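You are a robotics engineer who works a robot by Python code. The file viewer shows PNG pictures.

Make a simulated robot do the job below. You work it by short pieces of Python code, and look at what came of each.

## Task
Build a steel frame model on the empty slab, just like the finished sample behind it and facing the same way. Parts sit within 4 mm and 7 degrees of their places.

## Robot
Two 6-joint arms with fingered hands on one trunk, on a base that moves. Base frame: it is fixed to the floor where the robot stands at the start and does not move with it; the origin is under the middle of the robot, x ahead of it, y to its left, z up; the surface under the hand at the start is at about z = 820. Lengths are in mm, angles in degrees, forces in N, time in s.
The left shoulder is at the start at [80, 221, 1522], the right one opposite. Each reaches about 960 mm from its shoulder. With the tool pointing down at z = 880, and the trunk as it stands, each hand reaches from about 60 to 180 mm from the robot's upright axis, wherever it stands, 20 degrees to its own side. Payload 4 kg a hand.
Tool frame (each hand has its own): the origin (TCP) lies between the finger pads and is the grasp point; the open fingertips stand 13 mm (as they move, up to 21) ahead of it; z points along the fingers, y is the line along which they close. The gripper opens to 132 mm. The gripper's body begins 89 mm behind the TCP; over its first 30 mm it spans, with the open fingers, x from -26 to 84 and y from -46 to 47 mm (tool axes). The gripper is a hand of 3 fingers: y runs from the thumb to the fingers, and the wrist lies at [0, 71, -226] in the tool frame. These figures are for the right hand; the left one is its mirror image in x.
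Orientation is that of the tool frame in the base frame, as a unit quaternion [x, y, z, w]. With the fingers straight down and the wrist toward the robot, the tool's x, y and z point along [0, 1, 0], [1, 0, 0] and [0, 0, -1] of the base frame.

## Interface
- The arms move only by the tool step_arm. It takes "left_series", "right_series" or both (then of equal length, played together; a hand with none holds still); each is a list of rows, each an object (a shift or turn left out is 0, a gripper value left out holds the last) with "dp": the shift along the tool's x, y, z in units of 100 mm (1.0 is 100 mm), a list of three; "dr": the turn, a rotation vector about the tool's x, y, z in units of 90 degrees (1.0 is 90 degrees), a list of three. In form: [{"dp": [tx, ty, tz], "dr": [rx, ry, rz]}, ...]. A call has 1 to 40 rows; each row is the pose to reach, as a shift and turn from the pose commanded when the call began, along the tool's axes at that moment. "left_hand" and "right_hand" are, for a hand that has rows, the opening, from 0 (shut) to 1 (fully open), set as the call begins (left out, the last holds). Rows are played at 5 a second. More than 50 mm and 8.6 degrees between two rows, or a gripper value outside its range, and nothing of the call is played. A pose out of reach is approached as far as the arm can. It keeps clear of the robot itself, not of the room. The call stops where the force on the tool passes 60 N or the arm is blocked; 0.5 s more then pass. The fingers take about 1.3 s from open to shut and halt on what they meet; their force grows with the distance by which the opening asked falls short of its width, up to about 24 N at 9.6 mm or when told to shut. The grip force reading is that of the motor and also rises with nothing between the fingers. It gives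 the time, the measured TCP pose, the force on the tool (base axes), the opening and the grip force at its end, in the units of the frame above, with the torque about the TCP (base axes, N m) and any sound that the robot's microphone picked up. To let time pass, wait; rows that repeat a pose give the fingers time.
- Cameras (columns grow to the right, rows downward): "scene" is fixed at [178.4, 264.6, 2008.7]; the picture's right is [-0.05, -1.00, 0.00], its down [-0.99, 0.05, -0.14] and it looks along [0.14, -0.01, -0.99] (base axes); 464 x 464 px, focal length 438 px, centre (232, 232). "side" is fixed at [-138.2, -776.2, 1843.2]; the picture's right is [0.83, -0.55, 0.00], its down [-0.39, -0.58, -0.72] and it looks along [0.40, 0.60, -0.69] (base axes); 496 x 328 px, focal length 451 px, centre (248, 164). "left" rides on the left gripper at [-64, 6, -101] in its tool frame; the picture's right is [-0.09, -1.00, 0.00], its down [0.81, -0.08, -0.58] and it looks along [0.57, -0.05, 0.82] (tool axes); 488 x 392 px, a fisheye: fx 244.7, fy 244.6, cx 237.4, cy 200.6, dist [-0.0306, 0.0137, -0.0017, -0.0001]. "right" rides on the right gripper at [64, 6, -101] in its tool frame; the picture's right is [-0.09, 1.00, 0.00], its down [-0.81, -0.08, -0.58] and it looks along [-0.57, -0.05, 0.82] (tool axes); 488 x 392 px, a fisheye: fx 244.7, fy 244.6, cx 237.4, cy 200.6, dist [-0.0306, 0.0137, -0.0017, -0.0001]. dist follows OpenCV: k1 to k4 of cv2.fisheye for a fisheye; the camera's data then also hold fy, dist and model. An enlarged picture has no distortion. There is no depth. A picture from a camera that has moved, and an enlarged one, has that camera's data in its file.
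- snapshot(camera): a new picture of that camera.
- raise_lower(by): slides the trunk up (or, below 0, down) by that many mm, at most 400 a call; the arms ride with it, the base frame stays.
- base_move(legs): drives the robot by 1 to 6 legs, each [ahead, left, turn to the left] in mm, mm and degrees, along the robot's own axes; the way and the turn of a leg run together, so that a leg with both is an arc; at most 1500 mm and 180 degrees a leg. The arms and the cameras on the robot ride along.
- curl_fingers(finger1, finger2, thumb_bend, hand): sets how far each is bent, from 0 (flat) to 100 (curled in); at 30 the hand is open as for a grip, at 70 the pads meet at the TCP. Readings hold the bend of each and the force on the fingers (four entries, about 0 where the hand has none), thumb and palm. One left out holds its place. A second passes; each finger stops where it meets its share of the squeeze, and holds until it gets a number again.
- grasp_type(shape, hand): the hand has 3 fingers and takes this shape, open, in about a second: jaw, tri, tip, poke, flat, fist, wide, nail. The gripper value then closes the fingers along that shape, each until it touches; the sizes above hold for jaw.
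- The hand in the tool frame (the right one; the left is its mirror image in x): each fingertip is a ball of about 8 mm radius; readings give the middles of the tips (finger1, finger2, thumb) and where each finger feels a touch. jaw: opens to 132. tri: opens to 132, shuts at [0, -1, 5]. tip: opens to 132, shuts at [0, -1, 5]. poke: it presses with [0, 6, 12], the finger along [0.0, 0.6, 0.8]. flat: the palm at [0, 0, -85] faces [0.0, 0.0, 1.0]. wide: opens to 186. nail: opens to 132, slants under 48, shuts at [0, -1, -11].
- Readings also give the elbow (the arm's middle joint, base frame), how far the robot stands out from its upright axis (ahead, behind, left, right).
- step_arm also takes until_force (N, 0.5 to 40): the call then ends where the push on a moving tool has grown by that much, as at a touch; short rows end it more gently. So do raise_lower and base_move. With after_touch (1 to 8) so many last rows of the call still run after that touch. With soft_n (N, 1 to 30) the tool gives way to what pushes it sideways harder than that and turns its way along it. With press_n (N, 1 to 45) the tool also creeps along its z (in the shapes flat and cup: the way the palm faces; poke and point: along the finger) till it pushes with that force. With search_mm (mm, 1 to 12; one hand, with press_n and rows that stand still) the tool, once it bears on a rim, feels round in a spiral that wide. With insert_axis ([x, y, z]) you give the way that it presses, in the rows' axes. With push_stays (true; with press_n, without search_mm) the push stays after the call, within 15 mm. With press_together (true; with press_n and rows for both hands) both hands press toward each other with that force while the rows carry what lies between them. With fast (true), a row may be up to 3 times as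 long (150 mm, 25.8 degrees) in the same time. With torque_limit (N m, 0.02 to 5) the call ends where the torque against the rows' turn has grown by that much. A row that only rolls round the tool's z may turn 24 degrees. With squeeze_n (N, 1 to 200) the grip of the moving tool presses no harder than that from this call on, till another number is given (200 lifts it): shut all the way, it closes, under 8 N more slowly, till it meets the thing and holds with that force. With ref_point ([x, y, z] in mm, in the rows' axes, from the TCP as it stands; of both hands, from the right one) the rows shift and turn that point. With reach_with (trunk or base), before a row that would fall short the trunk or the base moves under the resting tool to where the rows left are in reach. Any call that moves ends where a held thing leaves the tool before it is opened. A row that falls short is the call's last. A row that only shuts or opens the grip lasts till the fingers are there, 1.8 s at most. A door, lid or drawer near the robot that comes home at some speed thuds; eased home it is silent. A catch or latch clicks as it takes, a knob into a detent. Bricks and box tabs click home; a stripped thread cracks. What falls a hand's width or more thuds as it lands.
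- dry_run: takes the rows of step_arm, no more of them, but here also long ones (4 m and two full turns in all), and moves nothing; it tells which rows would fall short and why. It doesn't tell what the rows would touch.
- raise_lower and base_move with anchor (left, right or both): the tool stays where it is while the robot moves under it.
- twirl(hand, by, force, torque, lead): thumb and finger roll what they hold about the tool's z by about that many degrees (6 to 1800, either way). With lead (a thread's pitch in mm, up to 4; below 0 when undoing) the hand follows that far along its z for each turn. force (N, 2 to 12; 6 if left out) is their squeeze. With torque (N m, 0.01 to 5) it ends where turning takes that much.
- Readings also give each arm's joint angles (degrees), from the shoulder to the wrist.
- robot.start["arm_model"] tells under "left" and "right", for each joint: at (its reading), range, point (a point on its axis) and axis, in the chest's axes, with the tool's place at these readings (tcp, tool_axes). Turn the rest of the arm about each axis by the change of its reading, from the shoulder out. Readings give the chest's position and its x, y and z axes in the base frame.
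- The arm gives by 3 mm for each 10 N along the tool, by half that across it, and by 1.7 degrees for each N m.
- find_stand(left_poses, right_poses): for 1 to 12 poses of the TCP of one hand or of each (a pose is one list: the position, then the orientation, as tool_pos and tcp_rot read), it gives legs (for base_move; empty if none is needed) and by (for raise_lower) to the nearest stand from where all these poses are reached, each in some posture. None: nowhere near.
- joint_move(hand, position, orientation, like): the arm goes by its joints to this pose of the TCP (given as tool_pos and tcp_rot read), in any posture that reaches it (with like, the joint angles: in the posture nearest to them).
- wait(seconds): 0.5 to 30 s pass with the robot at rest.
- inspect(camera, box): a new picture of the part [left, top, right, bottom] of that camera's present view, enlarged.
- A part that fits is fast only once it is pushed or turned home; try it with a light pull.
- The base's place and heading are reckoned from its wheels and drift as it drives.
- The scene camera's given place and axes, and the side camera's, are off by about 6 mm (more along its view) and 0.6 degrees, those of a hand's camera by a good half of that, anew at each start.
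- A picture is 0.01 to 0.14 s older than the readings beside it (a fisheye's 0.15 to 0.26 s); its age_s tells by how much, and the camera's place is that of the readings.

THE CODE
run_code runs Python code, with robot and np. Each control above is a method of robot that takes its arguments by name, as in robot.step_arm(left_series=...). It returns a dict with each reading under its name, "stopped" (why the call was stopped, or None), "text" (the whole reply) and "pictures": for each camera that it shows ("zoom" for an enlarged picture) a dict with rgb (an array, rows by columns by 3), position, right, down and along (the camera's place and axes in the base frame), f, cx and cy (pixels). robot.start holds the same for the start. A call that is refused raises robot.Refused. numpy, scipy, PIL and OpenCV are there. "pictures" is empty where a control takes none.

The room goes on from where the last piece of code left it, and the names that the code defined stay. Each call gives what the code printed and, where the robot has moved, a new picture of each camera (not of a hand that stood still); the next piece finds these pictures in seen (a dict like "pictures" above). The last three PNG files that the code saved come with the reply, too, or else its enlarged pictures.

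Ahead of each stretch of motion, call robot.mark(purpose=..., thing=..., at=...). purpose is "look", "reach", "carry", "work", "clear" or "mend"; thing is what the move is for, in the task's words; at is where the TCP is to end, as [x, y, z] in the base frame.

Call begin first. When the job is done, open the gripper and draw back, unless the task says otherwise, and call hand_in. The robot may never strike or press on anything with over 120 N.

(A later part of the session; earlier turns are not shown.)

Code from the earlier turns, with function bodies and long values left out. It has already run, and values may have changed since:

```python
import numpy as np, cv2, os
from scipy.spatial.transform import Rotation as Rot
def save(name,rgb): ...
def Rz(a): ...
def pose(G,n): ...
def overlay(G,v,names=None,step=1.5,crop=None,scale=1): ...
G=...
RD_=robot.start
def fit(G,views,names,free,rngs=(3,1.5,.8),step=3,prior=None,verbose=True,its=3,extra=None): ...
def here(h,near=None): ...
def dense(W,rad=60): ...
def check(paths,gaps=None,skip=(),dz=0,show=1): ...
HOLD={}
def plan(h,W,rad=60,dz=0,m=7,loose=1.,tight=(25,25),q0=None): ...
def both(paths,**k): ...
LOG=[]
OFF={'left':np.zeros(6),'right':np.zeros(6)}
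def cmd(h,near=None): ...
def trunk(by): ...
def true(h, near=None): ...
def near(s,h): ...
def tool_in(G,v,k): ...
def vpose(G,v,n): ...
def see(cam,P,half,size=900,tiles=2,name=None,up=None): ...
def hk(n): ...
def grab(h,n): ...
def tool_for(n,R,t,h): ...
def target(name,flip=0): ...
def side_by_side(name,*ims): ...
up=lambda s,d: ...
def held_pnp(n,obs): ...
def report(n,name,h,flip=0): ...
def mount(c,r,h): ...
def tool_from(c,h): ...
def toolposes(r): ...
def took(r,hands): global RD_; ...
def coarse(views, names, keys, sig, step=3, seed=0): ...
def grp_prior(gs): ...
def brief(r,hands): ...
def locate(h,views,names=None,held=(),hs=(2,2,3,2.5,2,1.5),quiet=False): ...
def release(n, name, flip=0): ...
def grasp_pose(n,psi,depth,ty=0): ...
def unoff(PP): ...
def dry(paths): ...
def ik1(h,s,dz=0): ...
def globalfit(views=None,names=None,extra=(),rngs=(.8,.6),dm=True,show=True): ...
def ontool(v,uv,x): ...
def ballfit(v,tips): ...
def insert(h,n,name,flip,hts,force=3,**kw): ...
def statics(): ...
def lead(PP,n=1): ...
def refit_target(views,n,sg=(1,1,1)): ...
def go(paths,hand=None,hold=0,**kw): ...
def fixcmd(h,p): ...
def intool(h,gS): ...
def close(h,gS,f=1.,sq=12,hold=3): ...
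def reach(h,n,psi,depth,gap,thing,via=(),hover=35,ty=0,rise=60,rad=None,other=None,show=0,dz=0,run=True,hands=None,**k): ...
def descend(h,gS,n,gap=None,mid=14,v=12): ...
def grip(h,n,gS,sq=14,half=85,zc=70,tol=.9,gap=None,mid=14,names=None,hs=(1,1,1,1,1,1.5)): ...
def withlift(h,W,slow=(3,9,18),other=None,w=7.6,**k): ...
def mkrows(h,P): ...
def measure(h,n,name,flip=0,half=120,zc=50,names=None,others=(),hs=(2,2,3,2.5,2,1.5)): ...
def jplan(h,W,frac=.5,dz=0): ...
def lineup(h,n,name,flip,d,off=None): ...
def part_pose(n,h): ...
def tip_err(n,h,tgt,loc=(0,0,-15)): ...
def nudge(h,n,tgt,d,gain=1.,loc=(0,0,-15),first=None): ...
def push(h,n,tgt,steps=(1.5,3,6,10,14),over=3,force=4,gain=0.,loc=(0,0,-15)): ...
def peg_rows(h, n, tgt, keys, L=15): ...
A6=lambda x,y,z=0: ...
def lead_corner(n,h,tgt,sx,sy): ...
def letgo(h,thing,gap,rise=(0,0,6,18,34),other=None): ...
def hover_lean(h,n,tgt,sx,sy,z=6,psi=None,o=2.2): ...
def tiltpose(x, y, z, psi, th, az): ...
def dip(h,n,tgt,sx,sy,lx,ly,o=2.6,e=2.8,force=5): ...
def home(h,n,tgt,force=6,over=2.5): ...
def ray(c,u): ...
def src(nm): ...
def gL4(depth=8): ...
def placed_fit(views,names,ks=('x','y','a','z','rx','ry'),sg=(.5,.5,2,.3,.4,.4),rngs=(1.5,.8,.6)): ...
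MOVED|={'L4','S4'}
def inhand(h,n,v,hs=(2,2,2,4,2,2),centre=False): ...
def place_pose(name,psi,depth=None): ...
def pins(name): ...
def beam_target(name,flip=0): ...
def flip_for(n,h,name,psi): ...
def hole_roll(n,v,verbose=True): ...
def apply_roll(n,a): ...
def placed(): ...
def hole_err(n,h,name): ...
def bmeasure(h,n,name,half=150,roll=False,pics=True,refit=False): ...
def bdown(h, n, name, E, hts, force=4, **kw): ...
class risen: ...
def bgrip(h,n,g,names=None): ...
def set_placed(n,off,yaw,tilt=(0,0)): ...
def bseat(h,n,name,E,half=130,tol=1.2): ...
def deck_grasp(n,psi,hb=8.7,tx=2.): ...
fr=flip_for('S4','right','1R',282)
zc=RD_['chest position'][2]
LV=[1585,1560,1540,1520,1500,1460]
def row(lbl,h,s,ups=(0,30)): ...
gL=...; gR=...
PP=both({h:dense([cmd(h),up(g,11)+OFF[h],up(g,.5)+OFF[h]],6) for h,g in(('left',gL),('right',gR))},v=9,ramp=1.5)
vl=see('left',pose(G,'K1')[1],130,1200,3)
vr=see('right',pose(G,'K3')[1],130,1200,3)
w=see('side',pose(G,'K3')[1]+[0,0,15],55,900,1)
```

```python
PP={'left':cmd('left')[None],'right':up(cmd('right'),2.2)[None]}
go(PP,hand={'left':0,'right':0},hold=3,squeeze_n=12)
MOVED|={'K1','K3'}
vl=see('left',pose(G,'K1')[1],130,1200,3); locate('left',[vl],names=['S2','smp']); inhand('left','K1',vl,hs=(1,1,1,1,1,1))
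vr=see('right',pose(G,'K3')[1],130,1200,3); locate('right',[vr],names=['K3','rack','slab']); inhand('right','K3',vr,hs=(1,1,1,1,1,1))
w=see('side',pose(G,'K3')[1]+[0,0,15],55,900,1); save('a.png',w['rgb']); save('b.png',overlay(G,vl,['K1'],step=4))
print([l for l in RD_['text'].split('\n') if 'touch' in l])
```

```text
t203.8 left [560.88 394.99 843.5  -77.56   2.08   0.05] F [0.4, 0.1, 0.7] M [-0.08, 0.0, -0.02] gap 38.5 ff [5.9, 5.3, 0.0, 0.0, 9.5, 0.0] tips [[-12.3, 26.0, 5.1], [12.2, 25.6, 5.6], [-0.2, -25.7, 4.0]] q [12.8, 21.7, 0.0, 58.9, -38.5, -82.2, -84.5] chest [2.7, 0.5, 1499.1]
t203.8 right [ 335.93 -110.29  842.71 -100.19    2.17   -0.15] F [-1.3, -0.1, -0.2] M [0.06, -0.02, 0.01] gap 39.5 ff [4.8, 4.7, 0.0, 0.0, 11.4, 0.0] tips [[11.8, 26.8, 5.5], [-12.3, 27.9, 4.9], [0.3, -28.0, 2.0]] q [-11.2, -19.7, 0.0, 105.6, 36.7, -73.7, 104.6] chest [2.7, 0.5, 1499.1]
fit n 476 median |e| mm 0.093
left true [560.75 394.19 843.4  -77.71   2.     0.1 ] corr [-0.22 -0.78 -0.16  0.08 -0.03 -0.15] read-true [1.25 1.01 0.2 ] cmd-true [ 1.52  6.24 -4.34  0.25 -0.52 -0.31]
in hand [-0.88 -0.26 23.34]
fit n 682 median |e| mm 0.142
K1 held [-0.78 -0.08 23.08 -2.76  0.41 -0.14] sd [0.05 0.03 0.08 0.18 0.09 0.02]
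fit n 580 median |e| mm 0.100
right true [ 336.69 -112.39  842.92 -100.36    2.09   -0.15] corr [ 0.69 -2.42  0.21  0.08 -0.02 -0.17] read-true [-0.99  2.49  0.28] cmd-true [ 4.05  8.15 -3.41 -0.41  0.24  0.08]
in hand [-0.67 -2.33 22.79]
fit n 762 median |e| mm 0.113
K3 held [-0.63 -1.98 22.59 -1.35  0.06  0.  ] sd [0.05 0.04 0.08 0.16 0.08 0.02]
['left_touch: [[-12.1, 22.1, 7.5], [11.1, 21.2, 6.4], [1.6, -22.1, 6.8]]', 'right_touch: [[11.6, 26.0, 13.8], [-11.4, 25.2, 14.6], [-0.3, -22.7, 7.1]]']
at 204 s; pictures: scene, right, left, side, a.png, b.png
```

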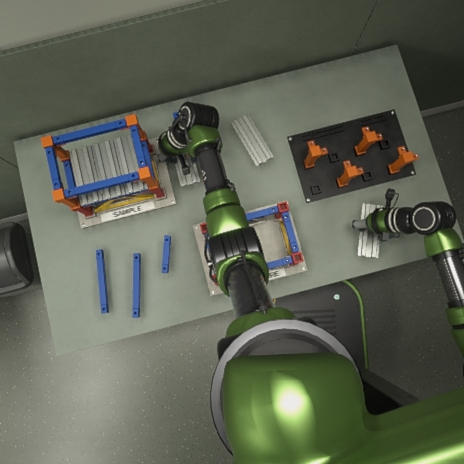

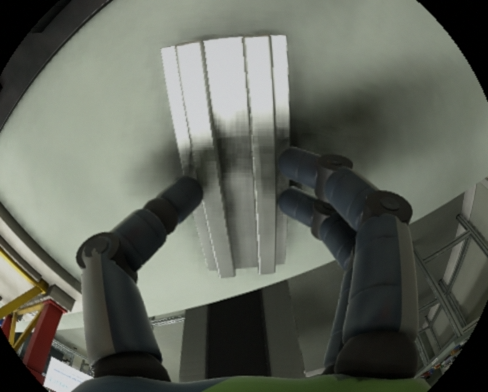

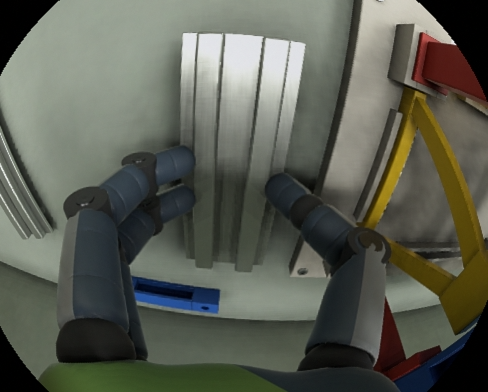

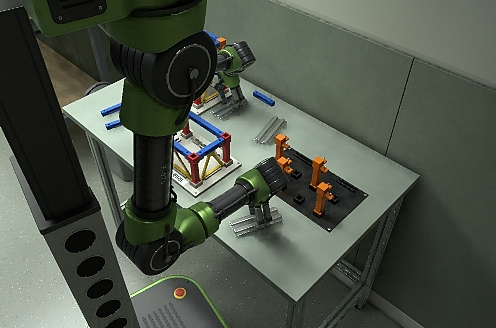

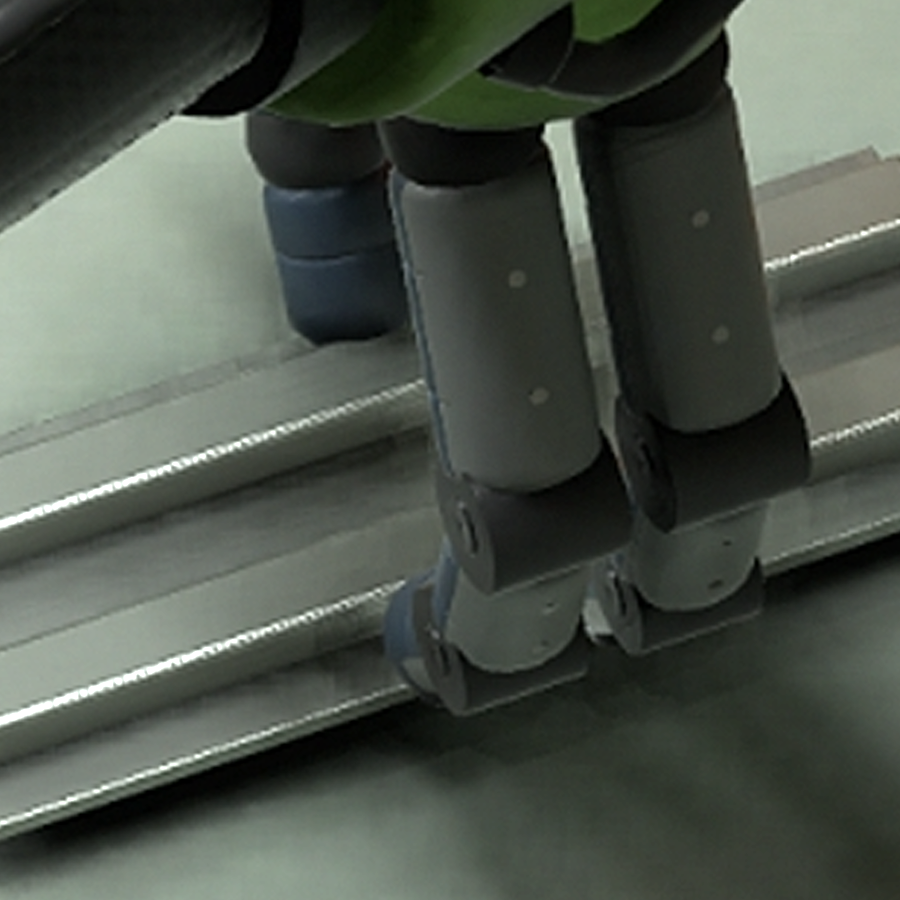

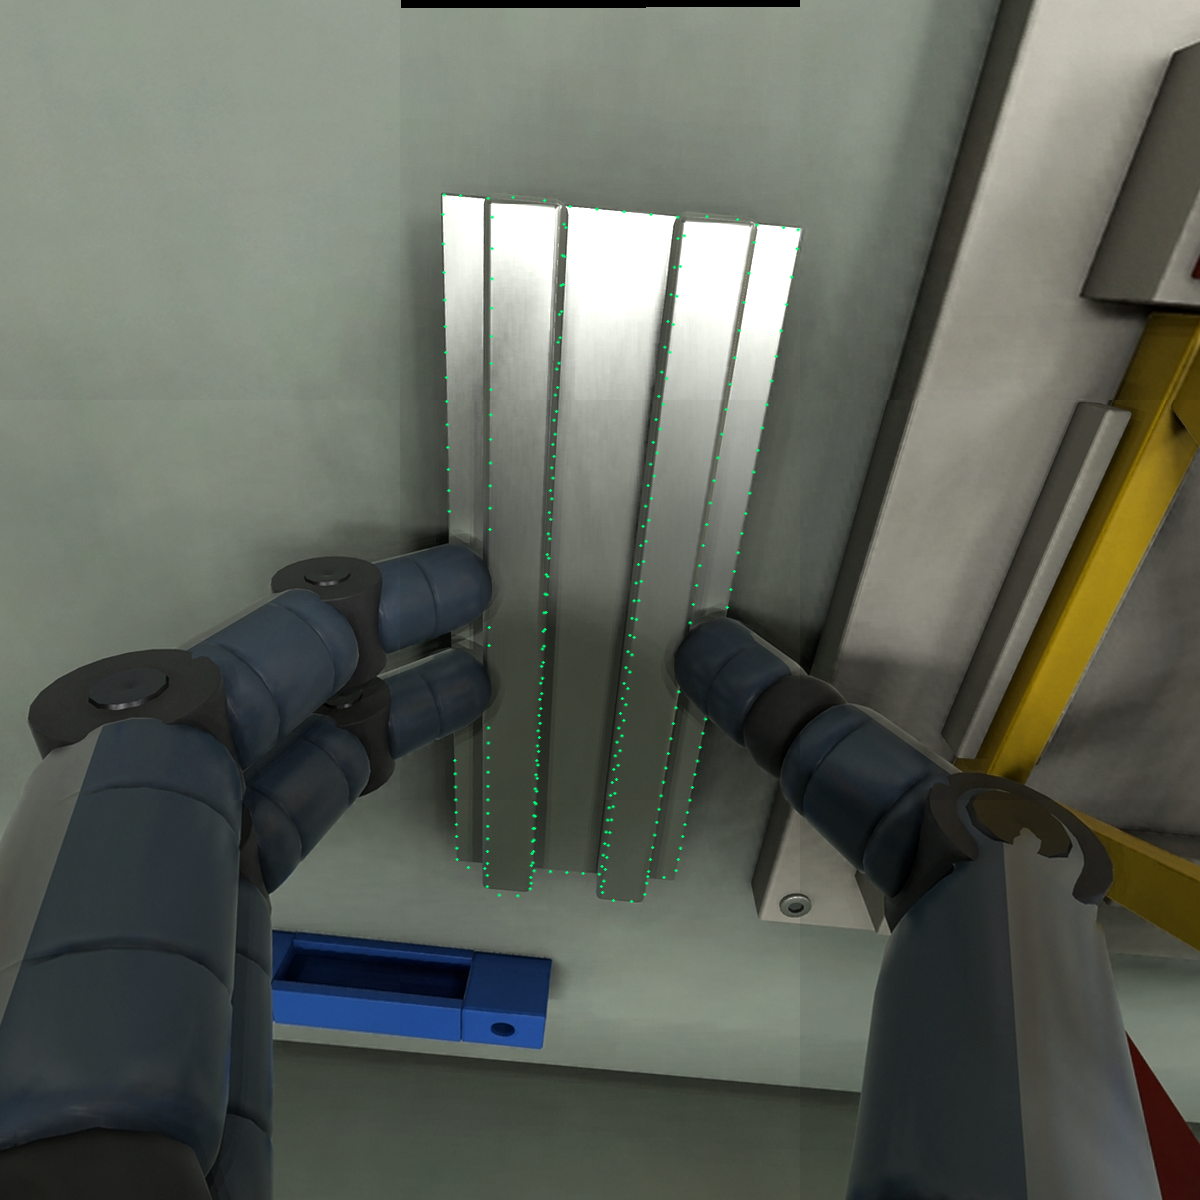

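```python
robot.mark(purpose='carry',thing='deck panels',at=[float(x) for x in here('left')[:3]+[0,-10,100]])
cL=cmd('left'); cR=cmd('right')
PP={'left':np.array([up(cL,3),up(cL,8)+A6(0,-2),up(cL,14)+A6(0,-7),up(cL,18)+A6(0,-11)]),'right':np.array([up(cR,3),up(cR,7),up(cR,11),up(cR,14)])}
go(PP,hold=1); print([l for l in RD_['text'].split('\n') if 'touch' in l])
def refit_held(h,n,half=110,hs=(1,1,1,1.5,1.5,1),pic=None):
    R,t=part_pose(n,h); v=see(h,t,half,1100,3); ks=hk(n); coarse([v],[n],ks,hs,step=2); sd=fit(G,[v],[n],ks,rngs=(1,.6,.5),step=1.5); print(n,'held',np.array([G[k] for k in ks]))
    if pic: save(pic,overlay(G,v,[n],step=4))
    return v
refit_held('left','K1',pic='a.png'); refit_held('right','K3',pic='b.png');
```

```text
t205.3 left [561.88 384.41 860.47 -77.8    1.69   0.1 ] F [0.5, 0.3, -1.6] M [0.0, -0.03, 0.0] gap 38.5 ff [4.4, 4.8, 0.1, 0.0, 9.7, 0.0] tips [[-12.3, 26.0, 5.1], [12.2, 25.6, 5.6], [-0.2, -25.7, 4.0]] q [11.4, 20.6, 0.0, 63.4, -38.3, -85.7, -85.6] chest [3.7, 1.8, 1499.0]
t205.3 right [ 336.82 -110.13  857.32 -100.23    2.22   -0.16] F [0.0, 0.2, -0.6] M [-0.02, -0.03, -0.02] gap 39.5 ff [4.8, 4.6, 0.0, 0.0, 10.4, 0.1] tips [[11.8, 26.8, 5.5], [-12.3, 27.9, 4.9], [0.3, -28.0, 2.0]] q [-11.5, -20.0, 0.0, 108.2, 36.1, -75.4, 106.3] chest [3.7, 1.8, 1499.0]
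['left_touch: [[-11.7, 20.4, 6.0], [10.7, 19.6, 5.9], [0.2, -23.1, 7.7]]', 'right_touch: [[11.9, 26.1, 14.7], [-11.2, 26.2, 14.0], [0.3, -22.6, 6.3]]']
fit n 684 median |e| mm 0.122
K1 held [-0.94 -0.43 23.61 -1.   -0.1  -0.05]
fit n 749 median |e| mm 0.102
K3 held [-0.66 -1.82 22.7  -2.1  -0.08 -0.08]
at 205 s; pictures: scene, right, left, side, a.png, b.png
```

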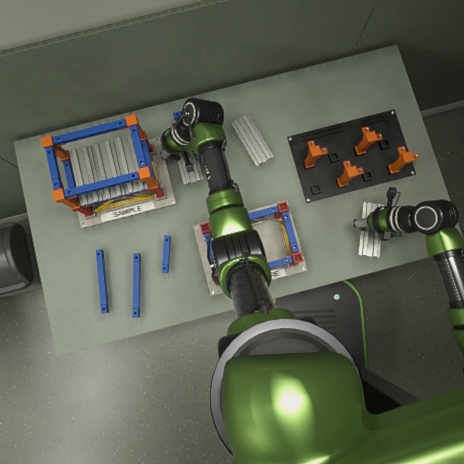

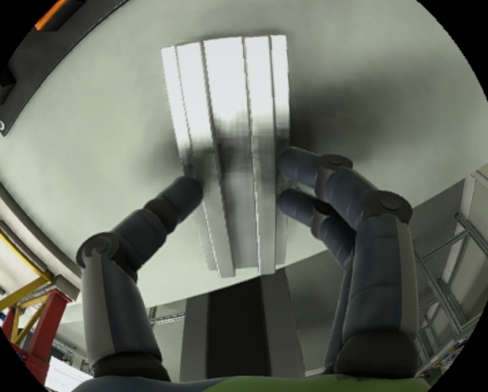

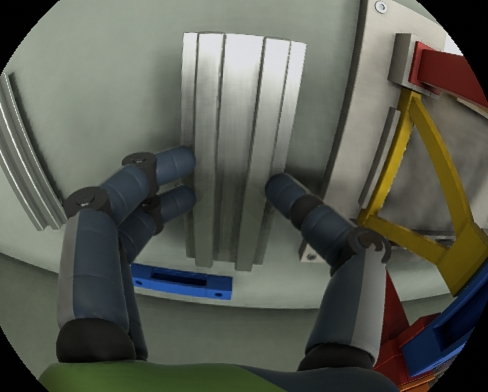

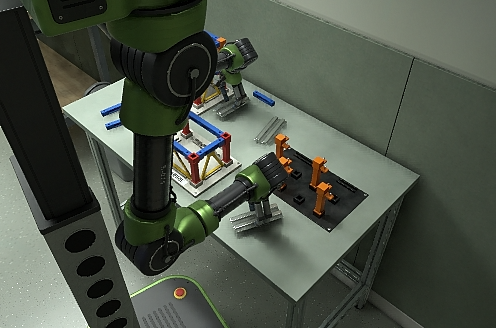

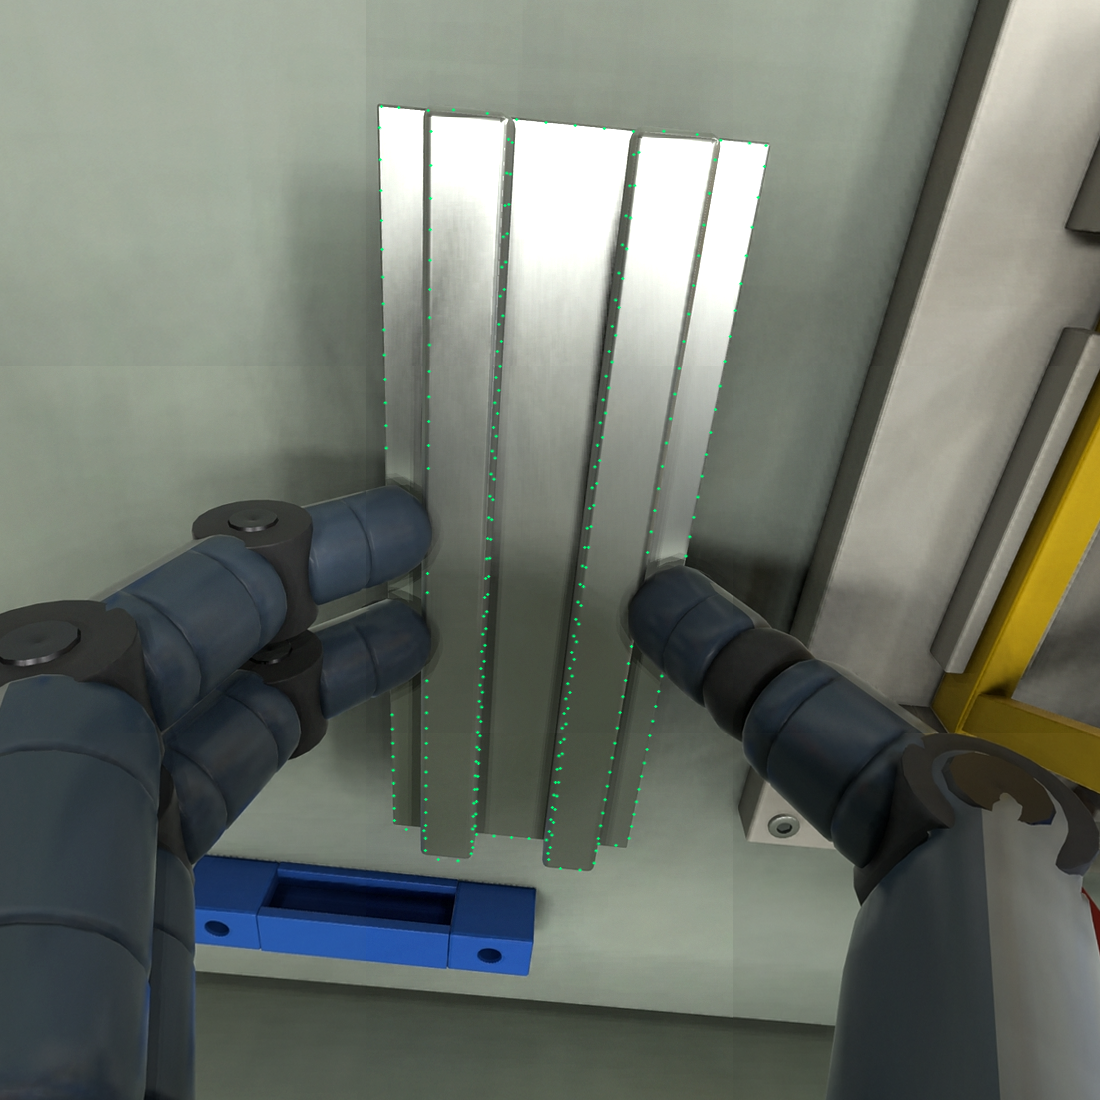

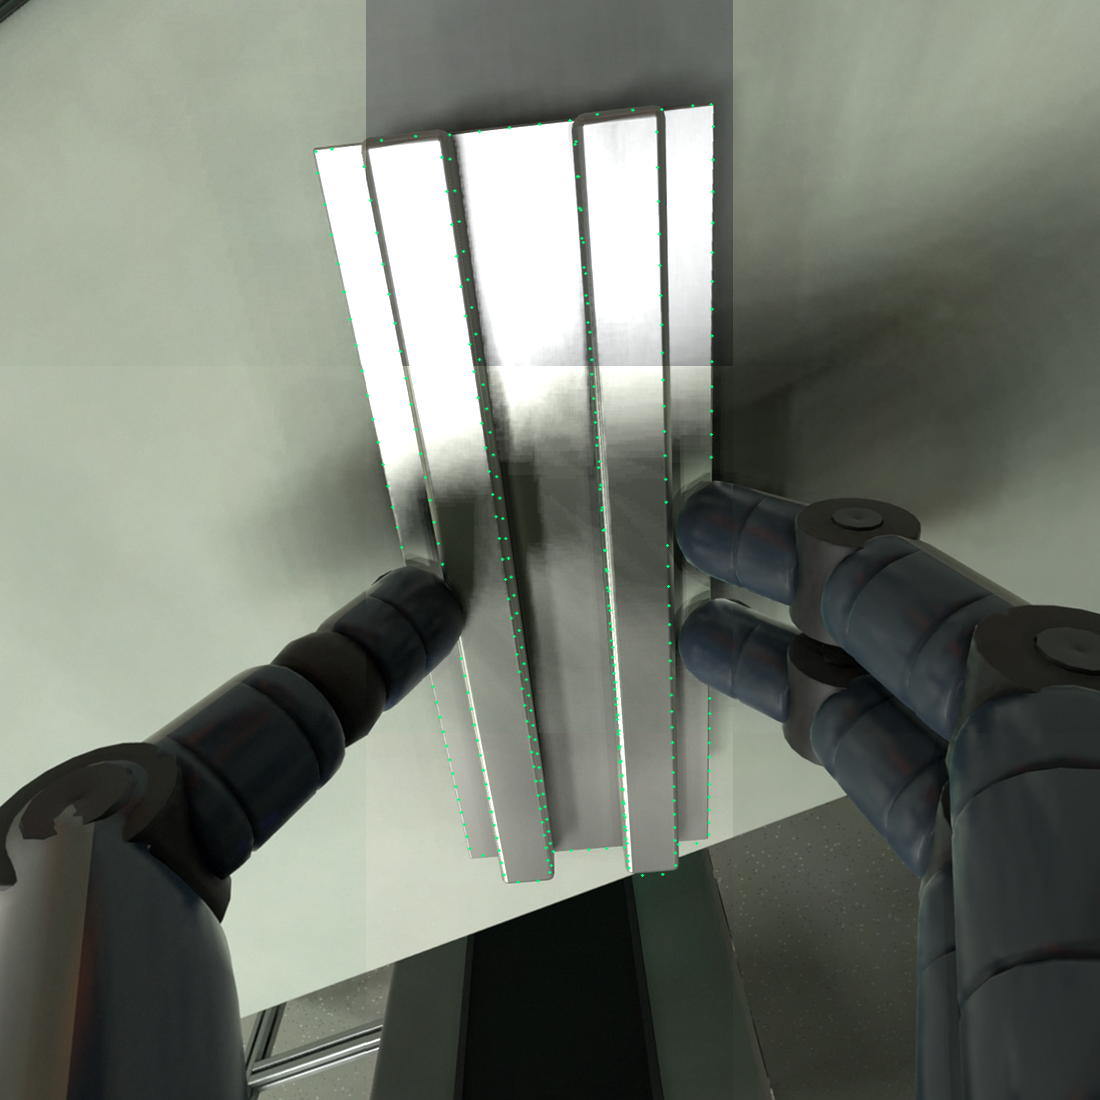

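```python
for n in('K1','K3'): G[hk(n)[3]]=-1.
def deck_target(name,flip,dy=0):
    R,t=target(name,flip); return R,t+A6(0,dy)[:3]
DZ=86
fr=flip_for('K3','right','kR',282); tgR=deck_target('kR',fr,-.4); sR=near(tool_for('K3',*tgR,'right'),'right')
fl=flip_for('K1','left','kL',282); tgL=deck_target('kL',fl,.5); sL=near(tool_for('K1',*tgL,'left'),'left'); print(sR,sL)
cL=up(true('left'),DZ); cR=up(true('right'),DZ)
for st in (cL,cL+[-20,-10,45,0,0,0],cL+[0,0,60,0,0,0]):
    check({'left':np.array([st]*2),'right':np.array([up(sR,16),sR])},{'left':38,'right':39},dz=DZ)
check({'left':np.array([up(sL,30),up(sL,16),sL]),'right':np.array([cR]*3)},{'left':38,'right':39},dz=DZ)
```

```text
[316.8  164.22 965.57 -77.95   1.09  -0.06] [292.2  278.46 966.46 -77.88   1.     0.19]
 0 | l [562 384 946 -78   2   0] q[ 11  21  63 -38 -86 -86] m 29   29 s_1R held   56 s_rBR | r [317 164 982 -78   1   0] q[-52   4  92  31 -71 126] m 44   21 p_1R held   14 p_rFR | arms 42
 1 | l [562 384 946 -78   2   0] q[ 11  21  63 -38 -86 -86] m 29   29 s_1R held   56 s_rBR | r [317 164 966 -78   1   0] q[-52   4  89  31 -69 125] m 46    5 p_1R held   -0 p_1F | arms 48
{'left m': (29.1, 0), 'left': (28.9, 's_1R', 0), 'right m': (43.8, 0), 'right': (5.3, 'p_1R', 1), 'arms': (42, 0)}
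 0 | l [542 374 991 -78   2   0] q[ 11  16  78 -38 -94 -91] m 21   22 s_2R held   64 s_oBR | r [317 164 982 -78   1   0] q[-52   4  92  31 -71 126] m 44   21 p_1R held   14 p_rFR | arms 38
 1 | l [542 374 991 -78   2   0] q[ 11  16  78 -38 -94 -91] m 21   22 s_2R held   64 s_oBR | r [317 164 966 -78   1   0] q[-52   4  89  31 -69 125] m 46    5 p_1R held   -0 p_1F | arms 44
{'left m': (21.1, 0), 'left': (22.2, 's_2R', 0), 'right m': (43.8, 0), 'right': (5.3, 'p_1R', 1), 'arms': (38, 0)}
 0 | l [ 562  384 1006  -78    2    0] q[ 11  19  75 -38 -94 -92] m 21   15 s_2R held   59 s_oBR | r [317 164 982 -78   1   0] q[-52   4  92  31 -71 126] m 44   21 p_1R held   14 p_rFR | arms 45
 1 | l [ 562  384 1006  -78    2    0] q[ 11  19  75 -38 -94 -92] m 21   15 s_2R held   59 s_oBR | r [317 164 966 -78   1   0] q[-52   4  89  31 -69 125] m 46    5 p_1R held   -0 p_1F | arms 52
{'left m': (20.8, 0), 'left': (15.0, 's_2R', 0), 'right m': (43.8, 0), 'right': (5.3, 'p_1R', 1), 'arms': (45, 0)}
 0 | l [292 278 996 -78   1   0] q[  -2  -24  120  -39 -104  -82] m 11   36 p_1L held   27 p_rBL | r [ 337 -110  943 -100    2    0] q[-11 -20 108  36 -76 106] m 26  105 c01 held   62 c01 | arms 246
 1 | l [292 278 982 -78   1   0] q[  -2  -24  118  -39 -102  -81] m 13   22 p_1L held   13 p_rBL | r [ 337 -110  943 -100    2    0] q[-11 -20 108  36 -76 106] m 26  105 c01 held   62 c01 | arms 240
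 2 | l [292 278 966 -78   1   0] q[  -2  -24  115  -38 -100  -79] m 15    7 p_1L held   -0 p_1F | r [ 337 -110  943 -100    2    0] q[-11 -20 108  36 -76 106] m 26  105 c01 held   62 c01 | arms 234
{'left m': (11.5, 0), 'left': (6.8, 'p_1L', 2), 'right m': (26.1, 0), 'right': (105.2, 'c01', 0), 'arms': (234, 2)}
at 205 s; pictures: none, as the robot has not moved
```

```python
def deck_err(n,h,tgt):
    R,t=part_pose(n,h); A=Rz(G['slab.a']); e=A.T@(t-tgt[1]); rv=np.degrees(A.T@Rot.from_matrix(R@tgt[0].T).as_rotvec()); print('panel vs place (slab axes)',e,'turn',rv); return e,rv
def dmeasure(h,n,tgt,half=150,pic='a.png'):
    v=see(h,tgt[1],half,1300,3)
    locate(h,[v],names=['slab']+[p for p in placed() if p[2] in 'r1'])
    ks=hk(n); pr={k:(G[k],s) for k,s in zip(ks,(1,1,1,.1,1,1))}
    coarse([v],[n],ks,(1,1,1,.2,.7,.5),step=2); fit(G,[v],[n],ks,rngs=(1,.6,.5),step=1.5,prior=pr,verbose=False); print('held',np.array([G[k] for k in ks]))
    if pic: save(pic,overlay(G,v,['slab',n]+placed(),step=4))
    return deck_err(n,h,tgt)
def ddown(h,e,rv,hts,gain=1.,force=3,pitch=True):
    c=cmd(h); sh=A6(-e[0]*gain,-e[1]*gain); P=np.array([c+sh+[0,0,x-e[2],-rv[2]*gain,0,0] for x in hts]); return go({h:P},until_force=force)
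r=trunk(DZ)
cR=cmd('right'); hR=up(sR,18)+OFF['right']; mid=cR*.6+hR*.4; mid[2]=998
DR=plan('right',[cR,mid,up(hR,18),hR],rad=[70,16]); PP=both({'right':DR},v=34); check(unoff(PP),{'right':39},show=1)
if dry(PP):
    robot.mark(purpose='carry',thing='right deck panel',at=[float(x) for x in sR[:3]]); go(PP,hold=2); e,rv=dmeasure('right','K3',tgR)
    refit_held('left','K1')
```

```text
t206.8 left [561.87 383.17 945.09 -77.74   1.89  -0.06] F [0.0, 0.5, -1.2] M [0.01, -0.03, 0.01] gap 38.5 ff [4.5, 4.9, 0.1, 0.0, 9.7, 0.0] tips [[-12.3, 26.0, 5.1], [12.2, 25.6, 5.6], [-0.2, -25.7, 4.0]] q [11.5, 20.7, 0.0, 63.1, -38.3, -85.6, -85.5] chest [2.7, 1.1, 1584.5]
t206.8 right [ 335.02 -109.19  941.41 -100.18    2.22   -0.15] F [0.7, 0.5, -1.9] M [0.01, 0.01, 0.0] gap 39.5 ff [4.7, 4.6, 0.0, 0.1, 10.3, 0.0] tips [[11.8, 26.8, 5.5], [-12.3, 27.9, 4.9], [0.3, -28.0, 2.0]] q [-11.5, -20.0, 0.0, 108.1, 36.2, -75.2, 106.2] chest [2.7, 1.1, 1584.5]
trunk moved 85.5
 0 | r [ 336 -105  947 -100    2    0] q[-12 -20 109  36 -76 107] m 27  107 c01 held   61 c01 | arms 291
 1 | r [335 -83 959 -98   2   0] q[-17 -19 110  35 -76 111] m 32  112 c01 held   54 c01 | arms 266
 2 | r [332 -53 974 -96   2   0] q[-23 -17 112  34 -77 115] m 35  112 p_1R held   54 c01 | arms 234
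 3 | r [330 -22 987 -93   2   0] q[-28 -15 112  33 -77 120] m 35   93 p_1R held   63 c01 | arms 201
 4 | r [328  10 995 -90   2   0] q[-34 -13 111  32 -77 123] m 36   78 p_1R held   63 p_rFR | arms 169
 5 | r [ 326   43 1000  -88    2    0] q[-39 -10 109  31 -77 125] m 38   56 p_1R held   42 p_rFR | arms 138
 6 | r [ 323   76 1001  -85    1    0] q[-43  -6 106  31 -76 127] m 39   41 p_1R held   33 p_rFR | arms 108
 7 | r [ 321  109 1002  -82    1    0] q[-47  -3 103  30 -75 128] m 40   40 p_1R held   33 p_rBR | arms 80
 8 | r [ 318  143 1002  -80    1    0] q[-50   1  98  30 -75 128] m 40   40 p_1R held   33 p_rBR | arms 53
 9 | r [317 163 992 -78   1   0] q[-52   4  94  30 -73 127] m 42   31 p_1R held   24 p_rFR | arms 38
10 | r [317 164 984 -78   1   0] q[-52   4  92  31 -72 126] m 43   23 p_1R held   15 p_rFR | arms 41
{'right m': (27.2, 0), 'right': (22.7, 'p_1R', 10), 'arms': (38, 9)}
['every row is in reach']
t209.6 right [313.86 162.67 993.68 -78.35   1.93   0.15] F [-0.1, 0.5, 0.0] M [0.04, -0.01, -0.02] gap 18.1 ff [0.0, 0.0, 0.0, 0.1, 0.0, 0.1] tips [[11.8, 16.2, 5.4], [-11.8, 17.0, 4.7], [0.2, -17.4, 4.2]] q [-52.8, 3.0, 0.0, 94.9, 29.0, -72.7, 128.5] chest [3.0, 1.4, 1584.5]
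  >> stopped in row 12 (right hand): the held thing left the tool; the commanded pose is now the measured one []
fit n 1246 median |e| mm 0.134
right true [314.48 161.91 994.17 -78.32   1.84   0.03] corr [ 0.87 -0.83  0.34  0.06  0.14  0.03] read-true [-0.18 -0.61  0.63] cmd-true [ 6.58  7.46 -4.72 -0.28 -0.5  -0.01]
held [ 0.11 -2.47 23.74 -1.    0.94 -0.98]
panel vs place (slab axes) [-1.93 -1.45 27.52] turn [-0.75 -1.08  0.57]
fit n 132 median |e| mm 0.117
K1 held [-0.83  2.98 26.6   0.46 -3.64 -0.38]
at 210 s; pictures: scene, right, left, side, a.png
```

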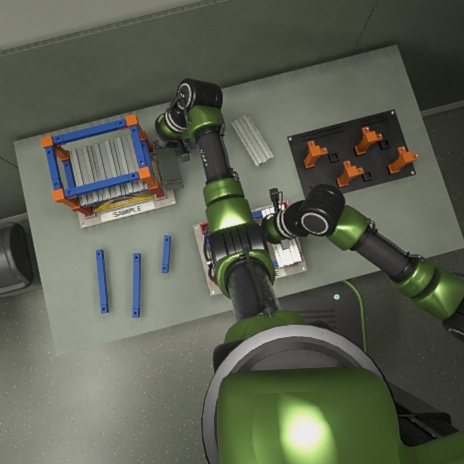

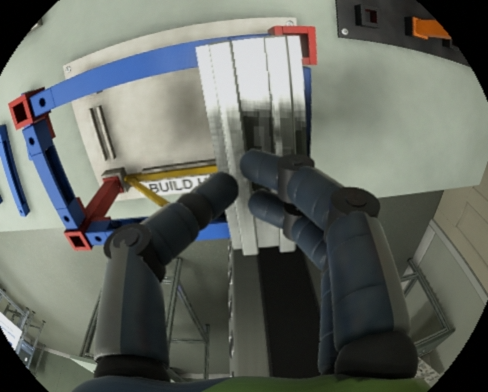

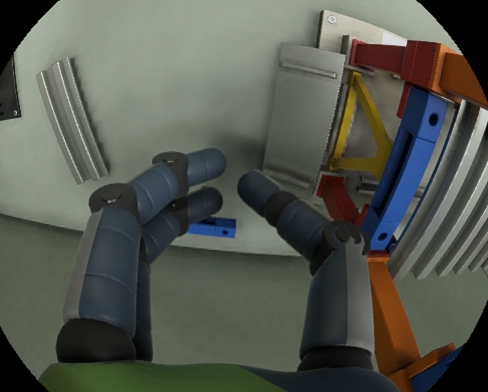

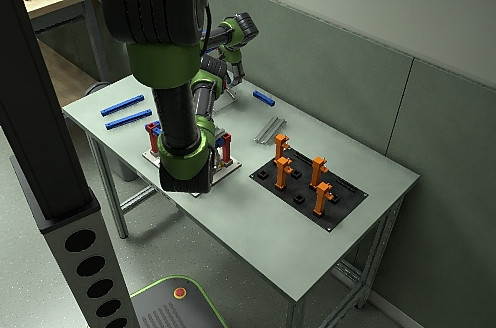

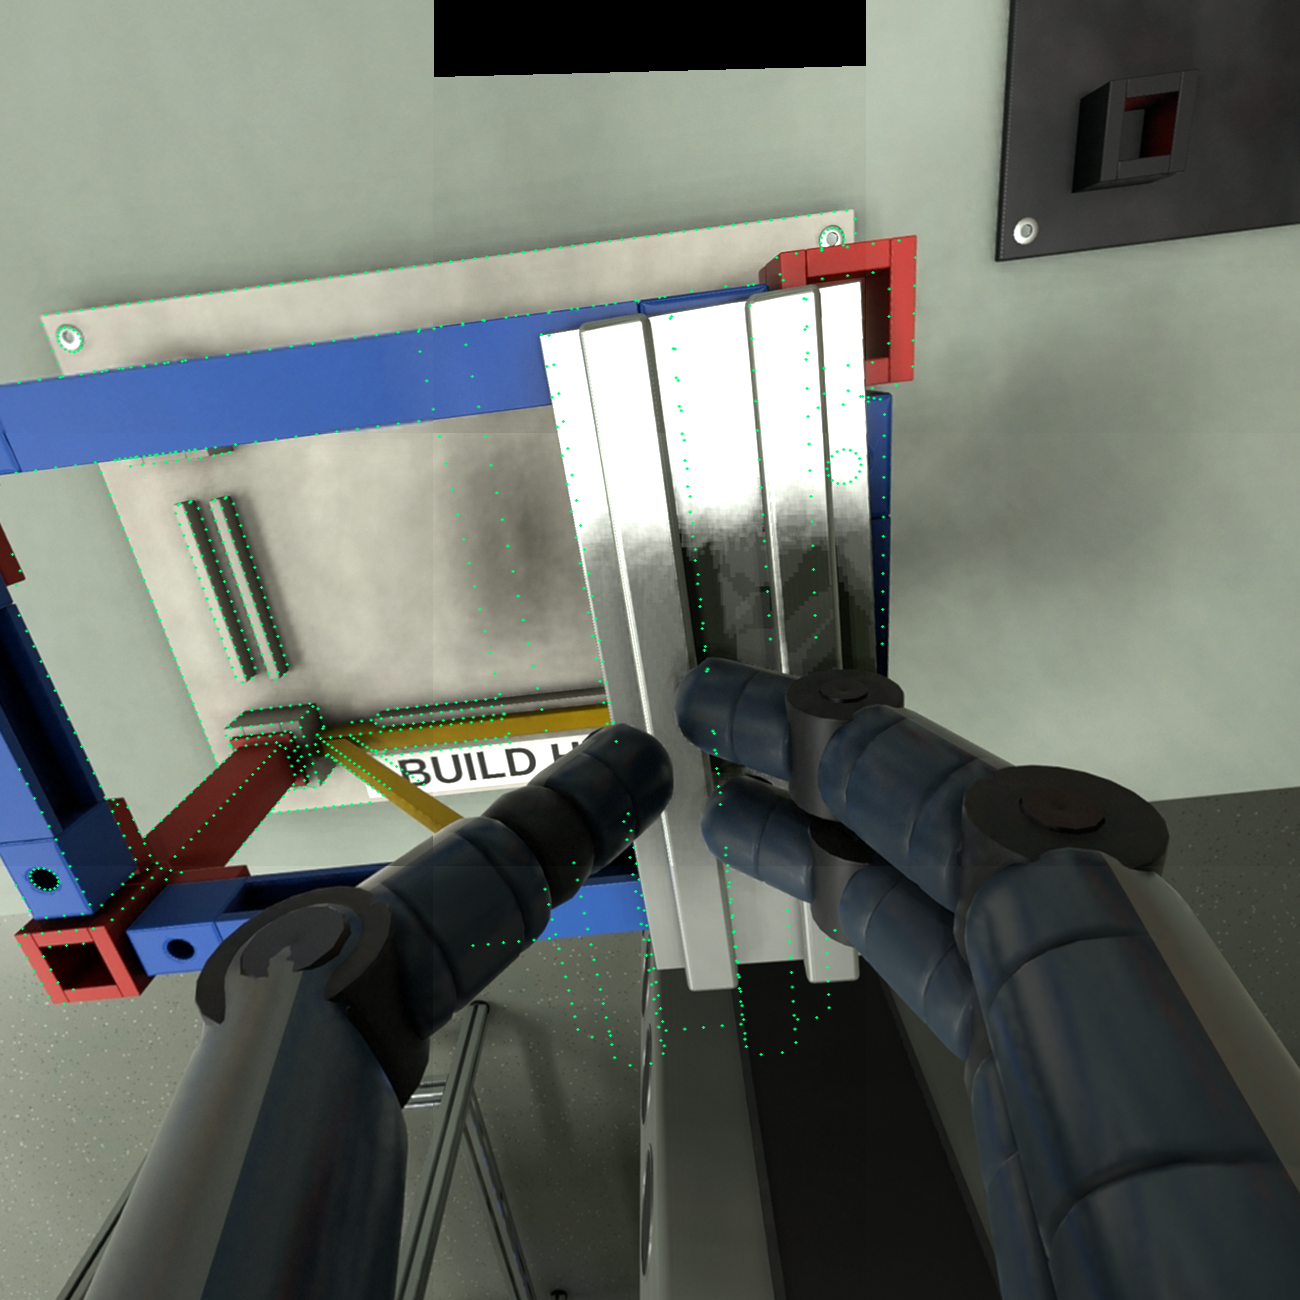

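```python
print(LOG[-2]['text']); print('======'); print(RD_['text'])
HOLD.pop('K1'); HOLD.pop('K3')
v1=see('left',[555,430,835],130,1200,3); save('a.png',v1['rgb'])
v2=see('scene',[555,430,835],130,900,1); v3=see('scene',[316,150,955],130,900,1); side_by_side('b.png',v2['rgb'],v3['rgb'])
```

```text
time: 206.8
left_tool_pos: [562.2, 383.4, 943.5]
left_tcp_rot: [0.994, 0.106, 0.002, 0.016]
left_force: [0.0, 0.5, -1.2]
left_moment: [0.01, -0.03, 0.01]
left_finger_gap: 38.5
left_grip_force: 12.0
left_shape: jaw
left_bend: [59.0, 59.0, 58.0]
left_finger forces: [4.5, 4.9, 0.1, 0.0, 9.7, 0.0]
left_fingertips: [[-12.3, 26.0, 5.1], [12.2, 25.6, 5.6], [-0.2, -25.7, 4.0]]
left_touch: [[-12.0, 20.6, 4.5], [12.4, 20.3, 5.5], [-0.2, -22.8, 8.0]]
left_joint angles: [11.5, 20.7, 0.0, 63.1, -38.3, -85.6, -85.5]
left_elbow: [243.8, 253.8, 1248.4]
right_tool_pos: [336.7, -109.7, 941.0]
right_tcp_rot: [0.996, -0.089, 0.0, 0.019]
right_force: [0.7, 0.5, -1.9]
right_moment: [0.01, 0.01, 0.0]
right_finger_gap: 39.5
right_grip_force: 11.7
right_shape: jaw
right_bend: [59.0, 59.0, 58.0]
right_finger forces: [4.7, 4.6, 0.0, 0.1, 10.3, 0.0]
right_fingertips: [[11.8, 26.8, 5.5], [-12.3, 27.9, 4.9], [0.3, -28.0, 2.0]]
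right_touch: [[12.0, 26.6, 13.9], [-11.2, 26.2, 14.0], [0.7, -23.2, 5.8]]
right_joint angles: [-11.5, -20.0, 0.0, 108.1, 36.2, -75.2, 106.2]
right_elbow: [-8.9, -241.3, 1219.5]
trunk travel left (down, up): [-838.0, 2.0]
robot x, y, heading: [-0.8, 2.2, -0.2]
stands out: [623.0, 290.0, 454.0, 305.0]
chest position: [2.7, 1.1, 1584.5]
chest axes: [[1.0, 0.0, -0.0018], [0.0, 1.0, -0.0004], [0.0018, 0.0004, 1.0]]
======
time: 209.6
left_tool_pos: [562.9, 383.7, 945.9]
left_tcp_rot: [0.994, 0.106, 0.002, 0.016]
left_force: [-0.6, -0.5, 0.3]
left_moment: [-0.01, -0.03, 0.02]
left_finger_gap: 22.4
left_grip_force: 11.9
left_shape: jaw
left_bend: [69.0, 69.0, 65.0]
left_finger forces: [0.0, 0.1, 0.0, 0.0, 0.0, 0.0]
left_fingertips: [[-12.0, 12.5, 2.1], [12.5, 11.7, 1.4], [0.1, -11.5, 0.1]]
left_joint angles: [11.4, 20.6, 0.0, 63.6, -38.3, -85.9, -85.7]
left_elbow: [244.9, 250.9, 1249.1]
right_tool_pos: [314.3, 161.3, 994.8]
right_tcp_rot: [0.995, 0.102, 0.004, 0.016]
right_force: [-0.1, 0.5, 0.0]
right_moment: [0.04, -0.01, -0.02]
right_finger_gap: 18.1
right_grip_force: 0.1
right_shape: jaw
right_bend: [65.0, 65.0, 64.0]
right_finger forces: [0.0, 0.0, 0.0, 0.1, 0.0, 0.1]
right_fingertips: [[11.8, 16.2, 5.4], [-11.8, 17.0, 4.7], [0.2, -17.4, 4.2]]
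right_joint angles: [-52.8, 3.0, 0.0, 94.9, 29.0, -72.7, 128.5]
right_elbow: [112.7, -173.7, 1209.9]
right joints allow a turn about the tool's z of: [30.0, -70.0]
trunk travel left (down, up): [-838.0, 2.0]
robot x, y, heading: [-0.8, 2.2, -0.2]
stands out: [623.0, 290.0, 447.0, 320.0]
chest position: [3.0, 1.4, 1584.5]
chest axes: [[1.0, 0.0, -0.002], [0.0, 1.0, -0.0006], [0.002, 0.0006, 1.0]]
stopped in row 12 (right hand): the held thing left the tool; the commanded pose is now the measured one
at 210 s; pictures: a.png, b.png
```

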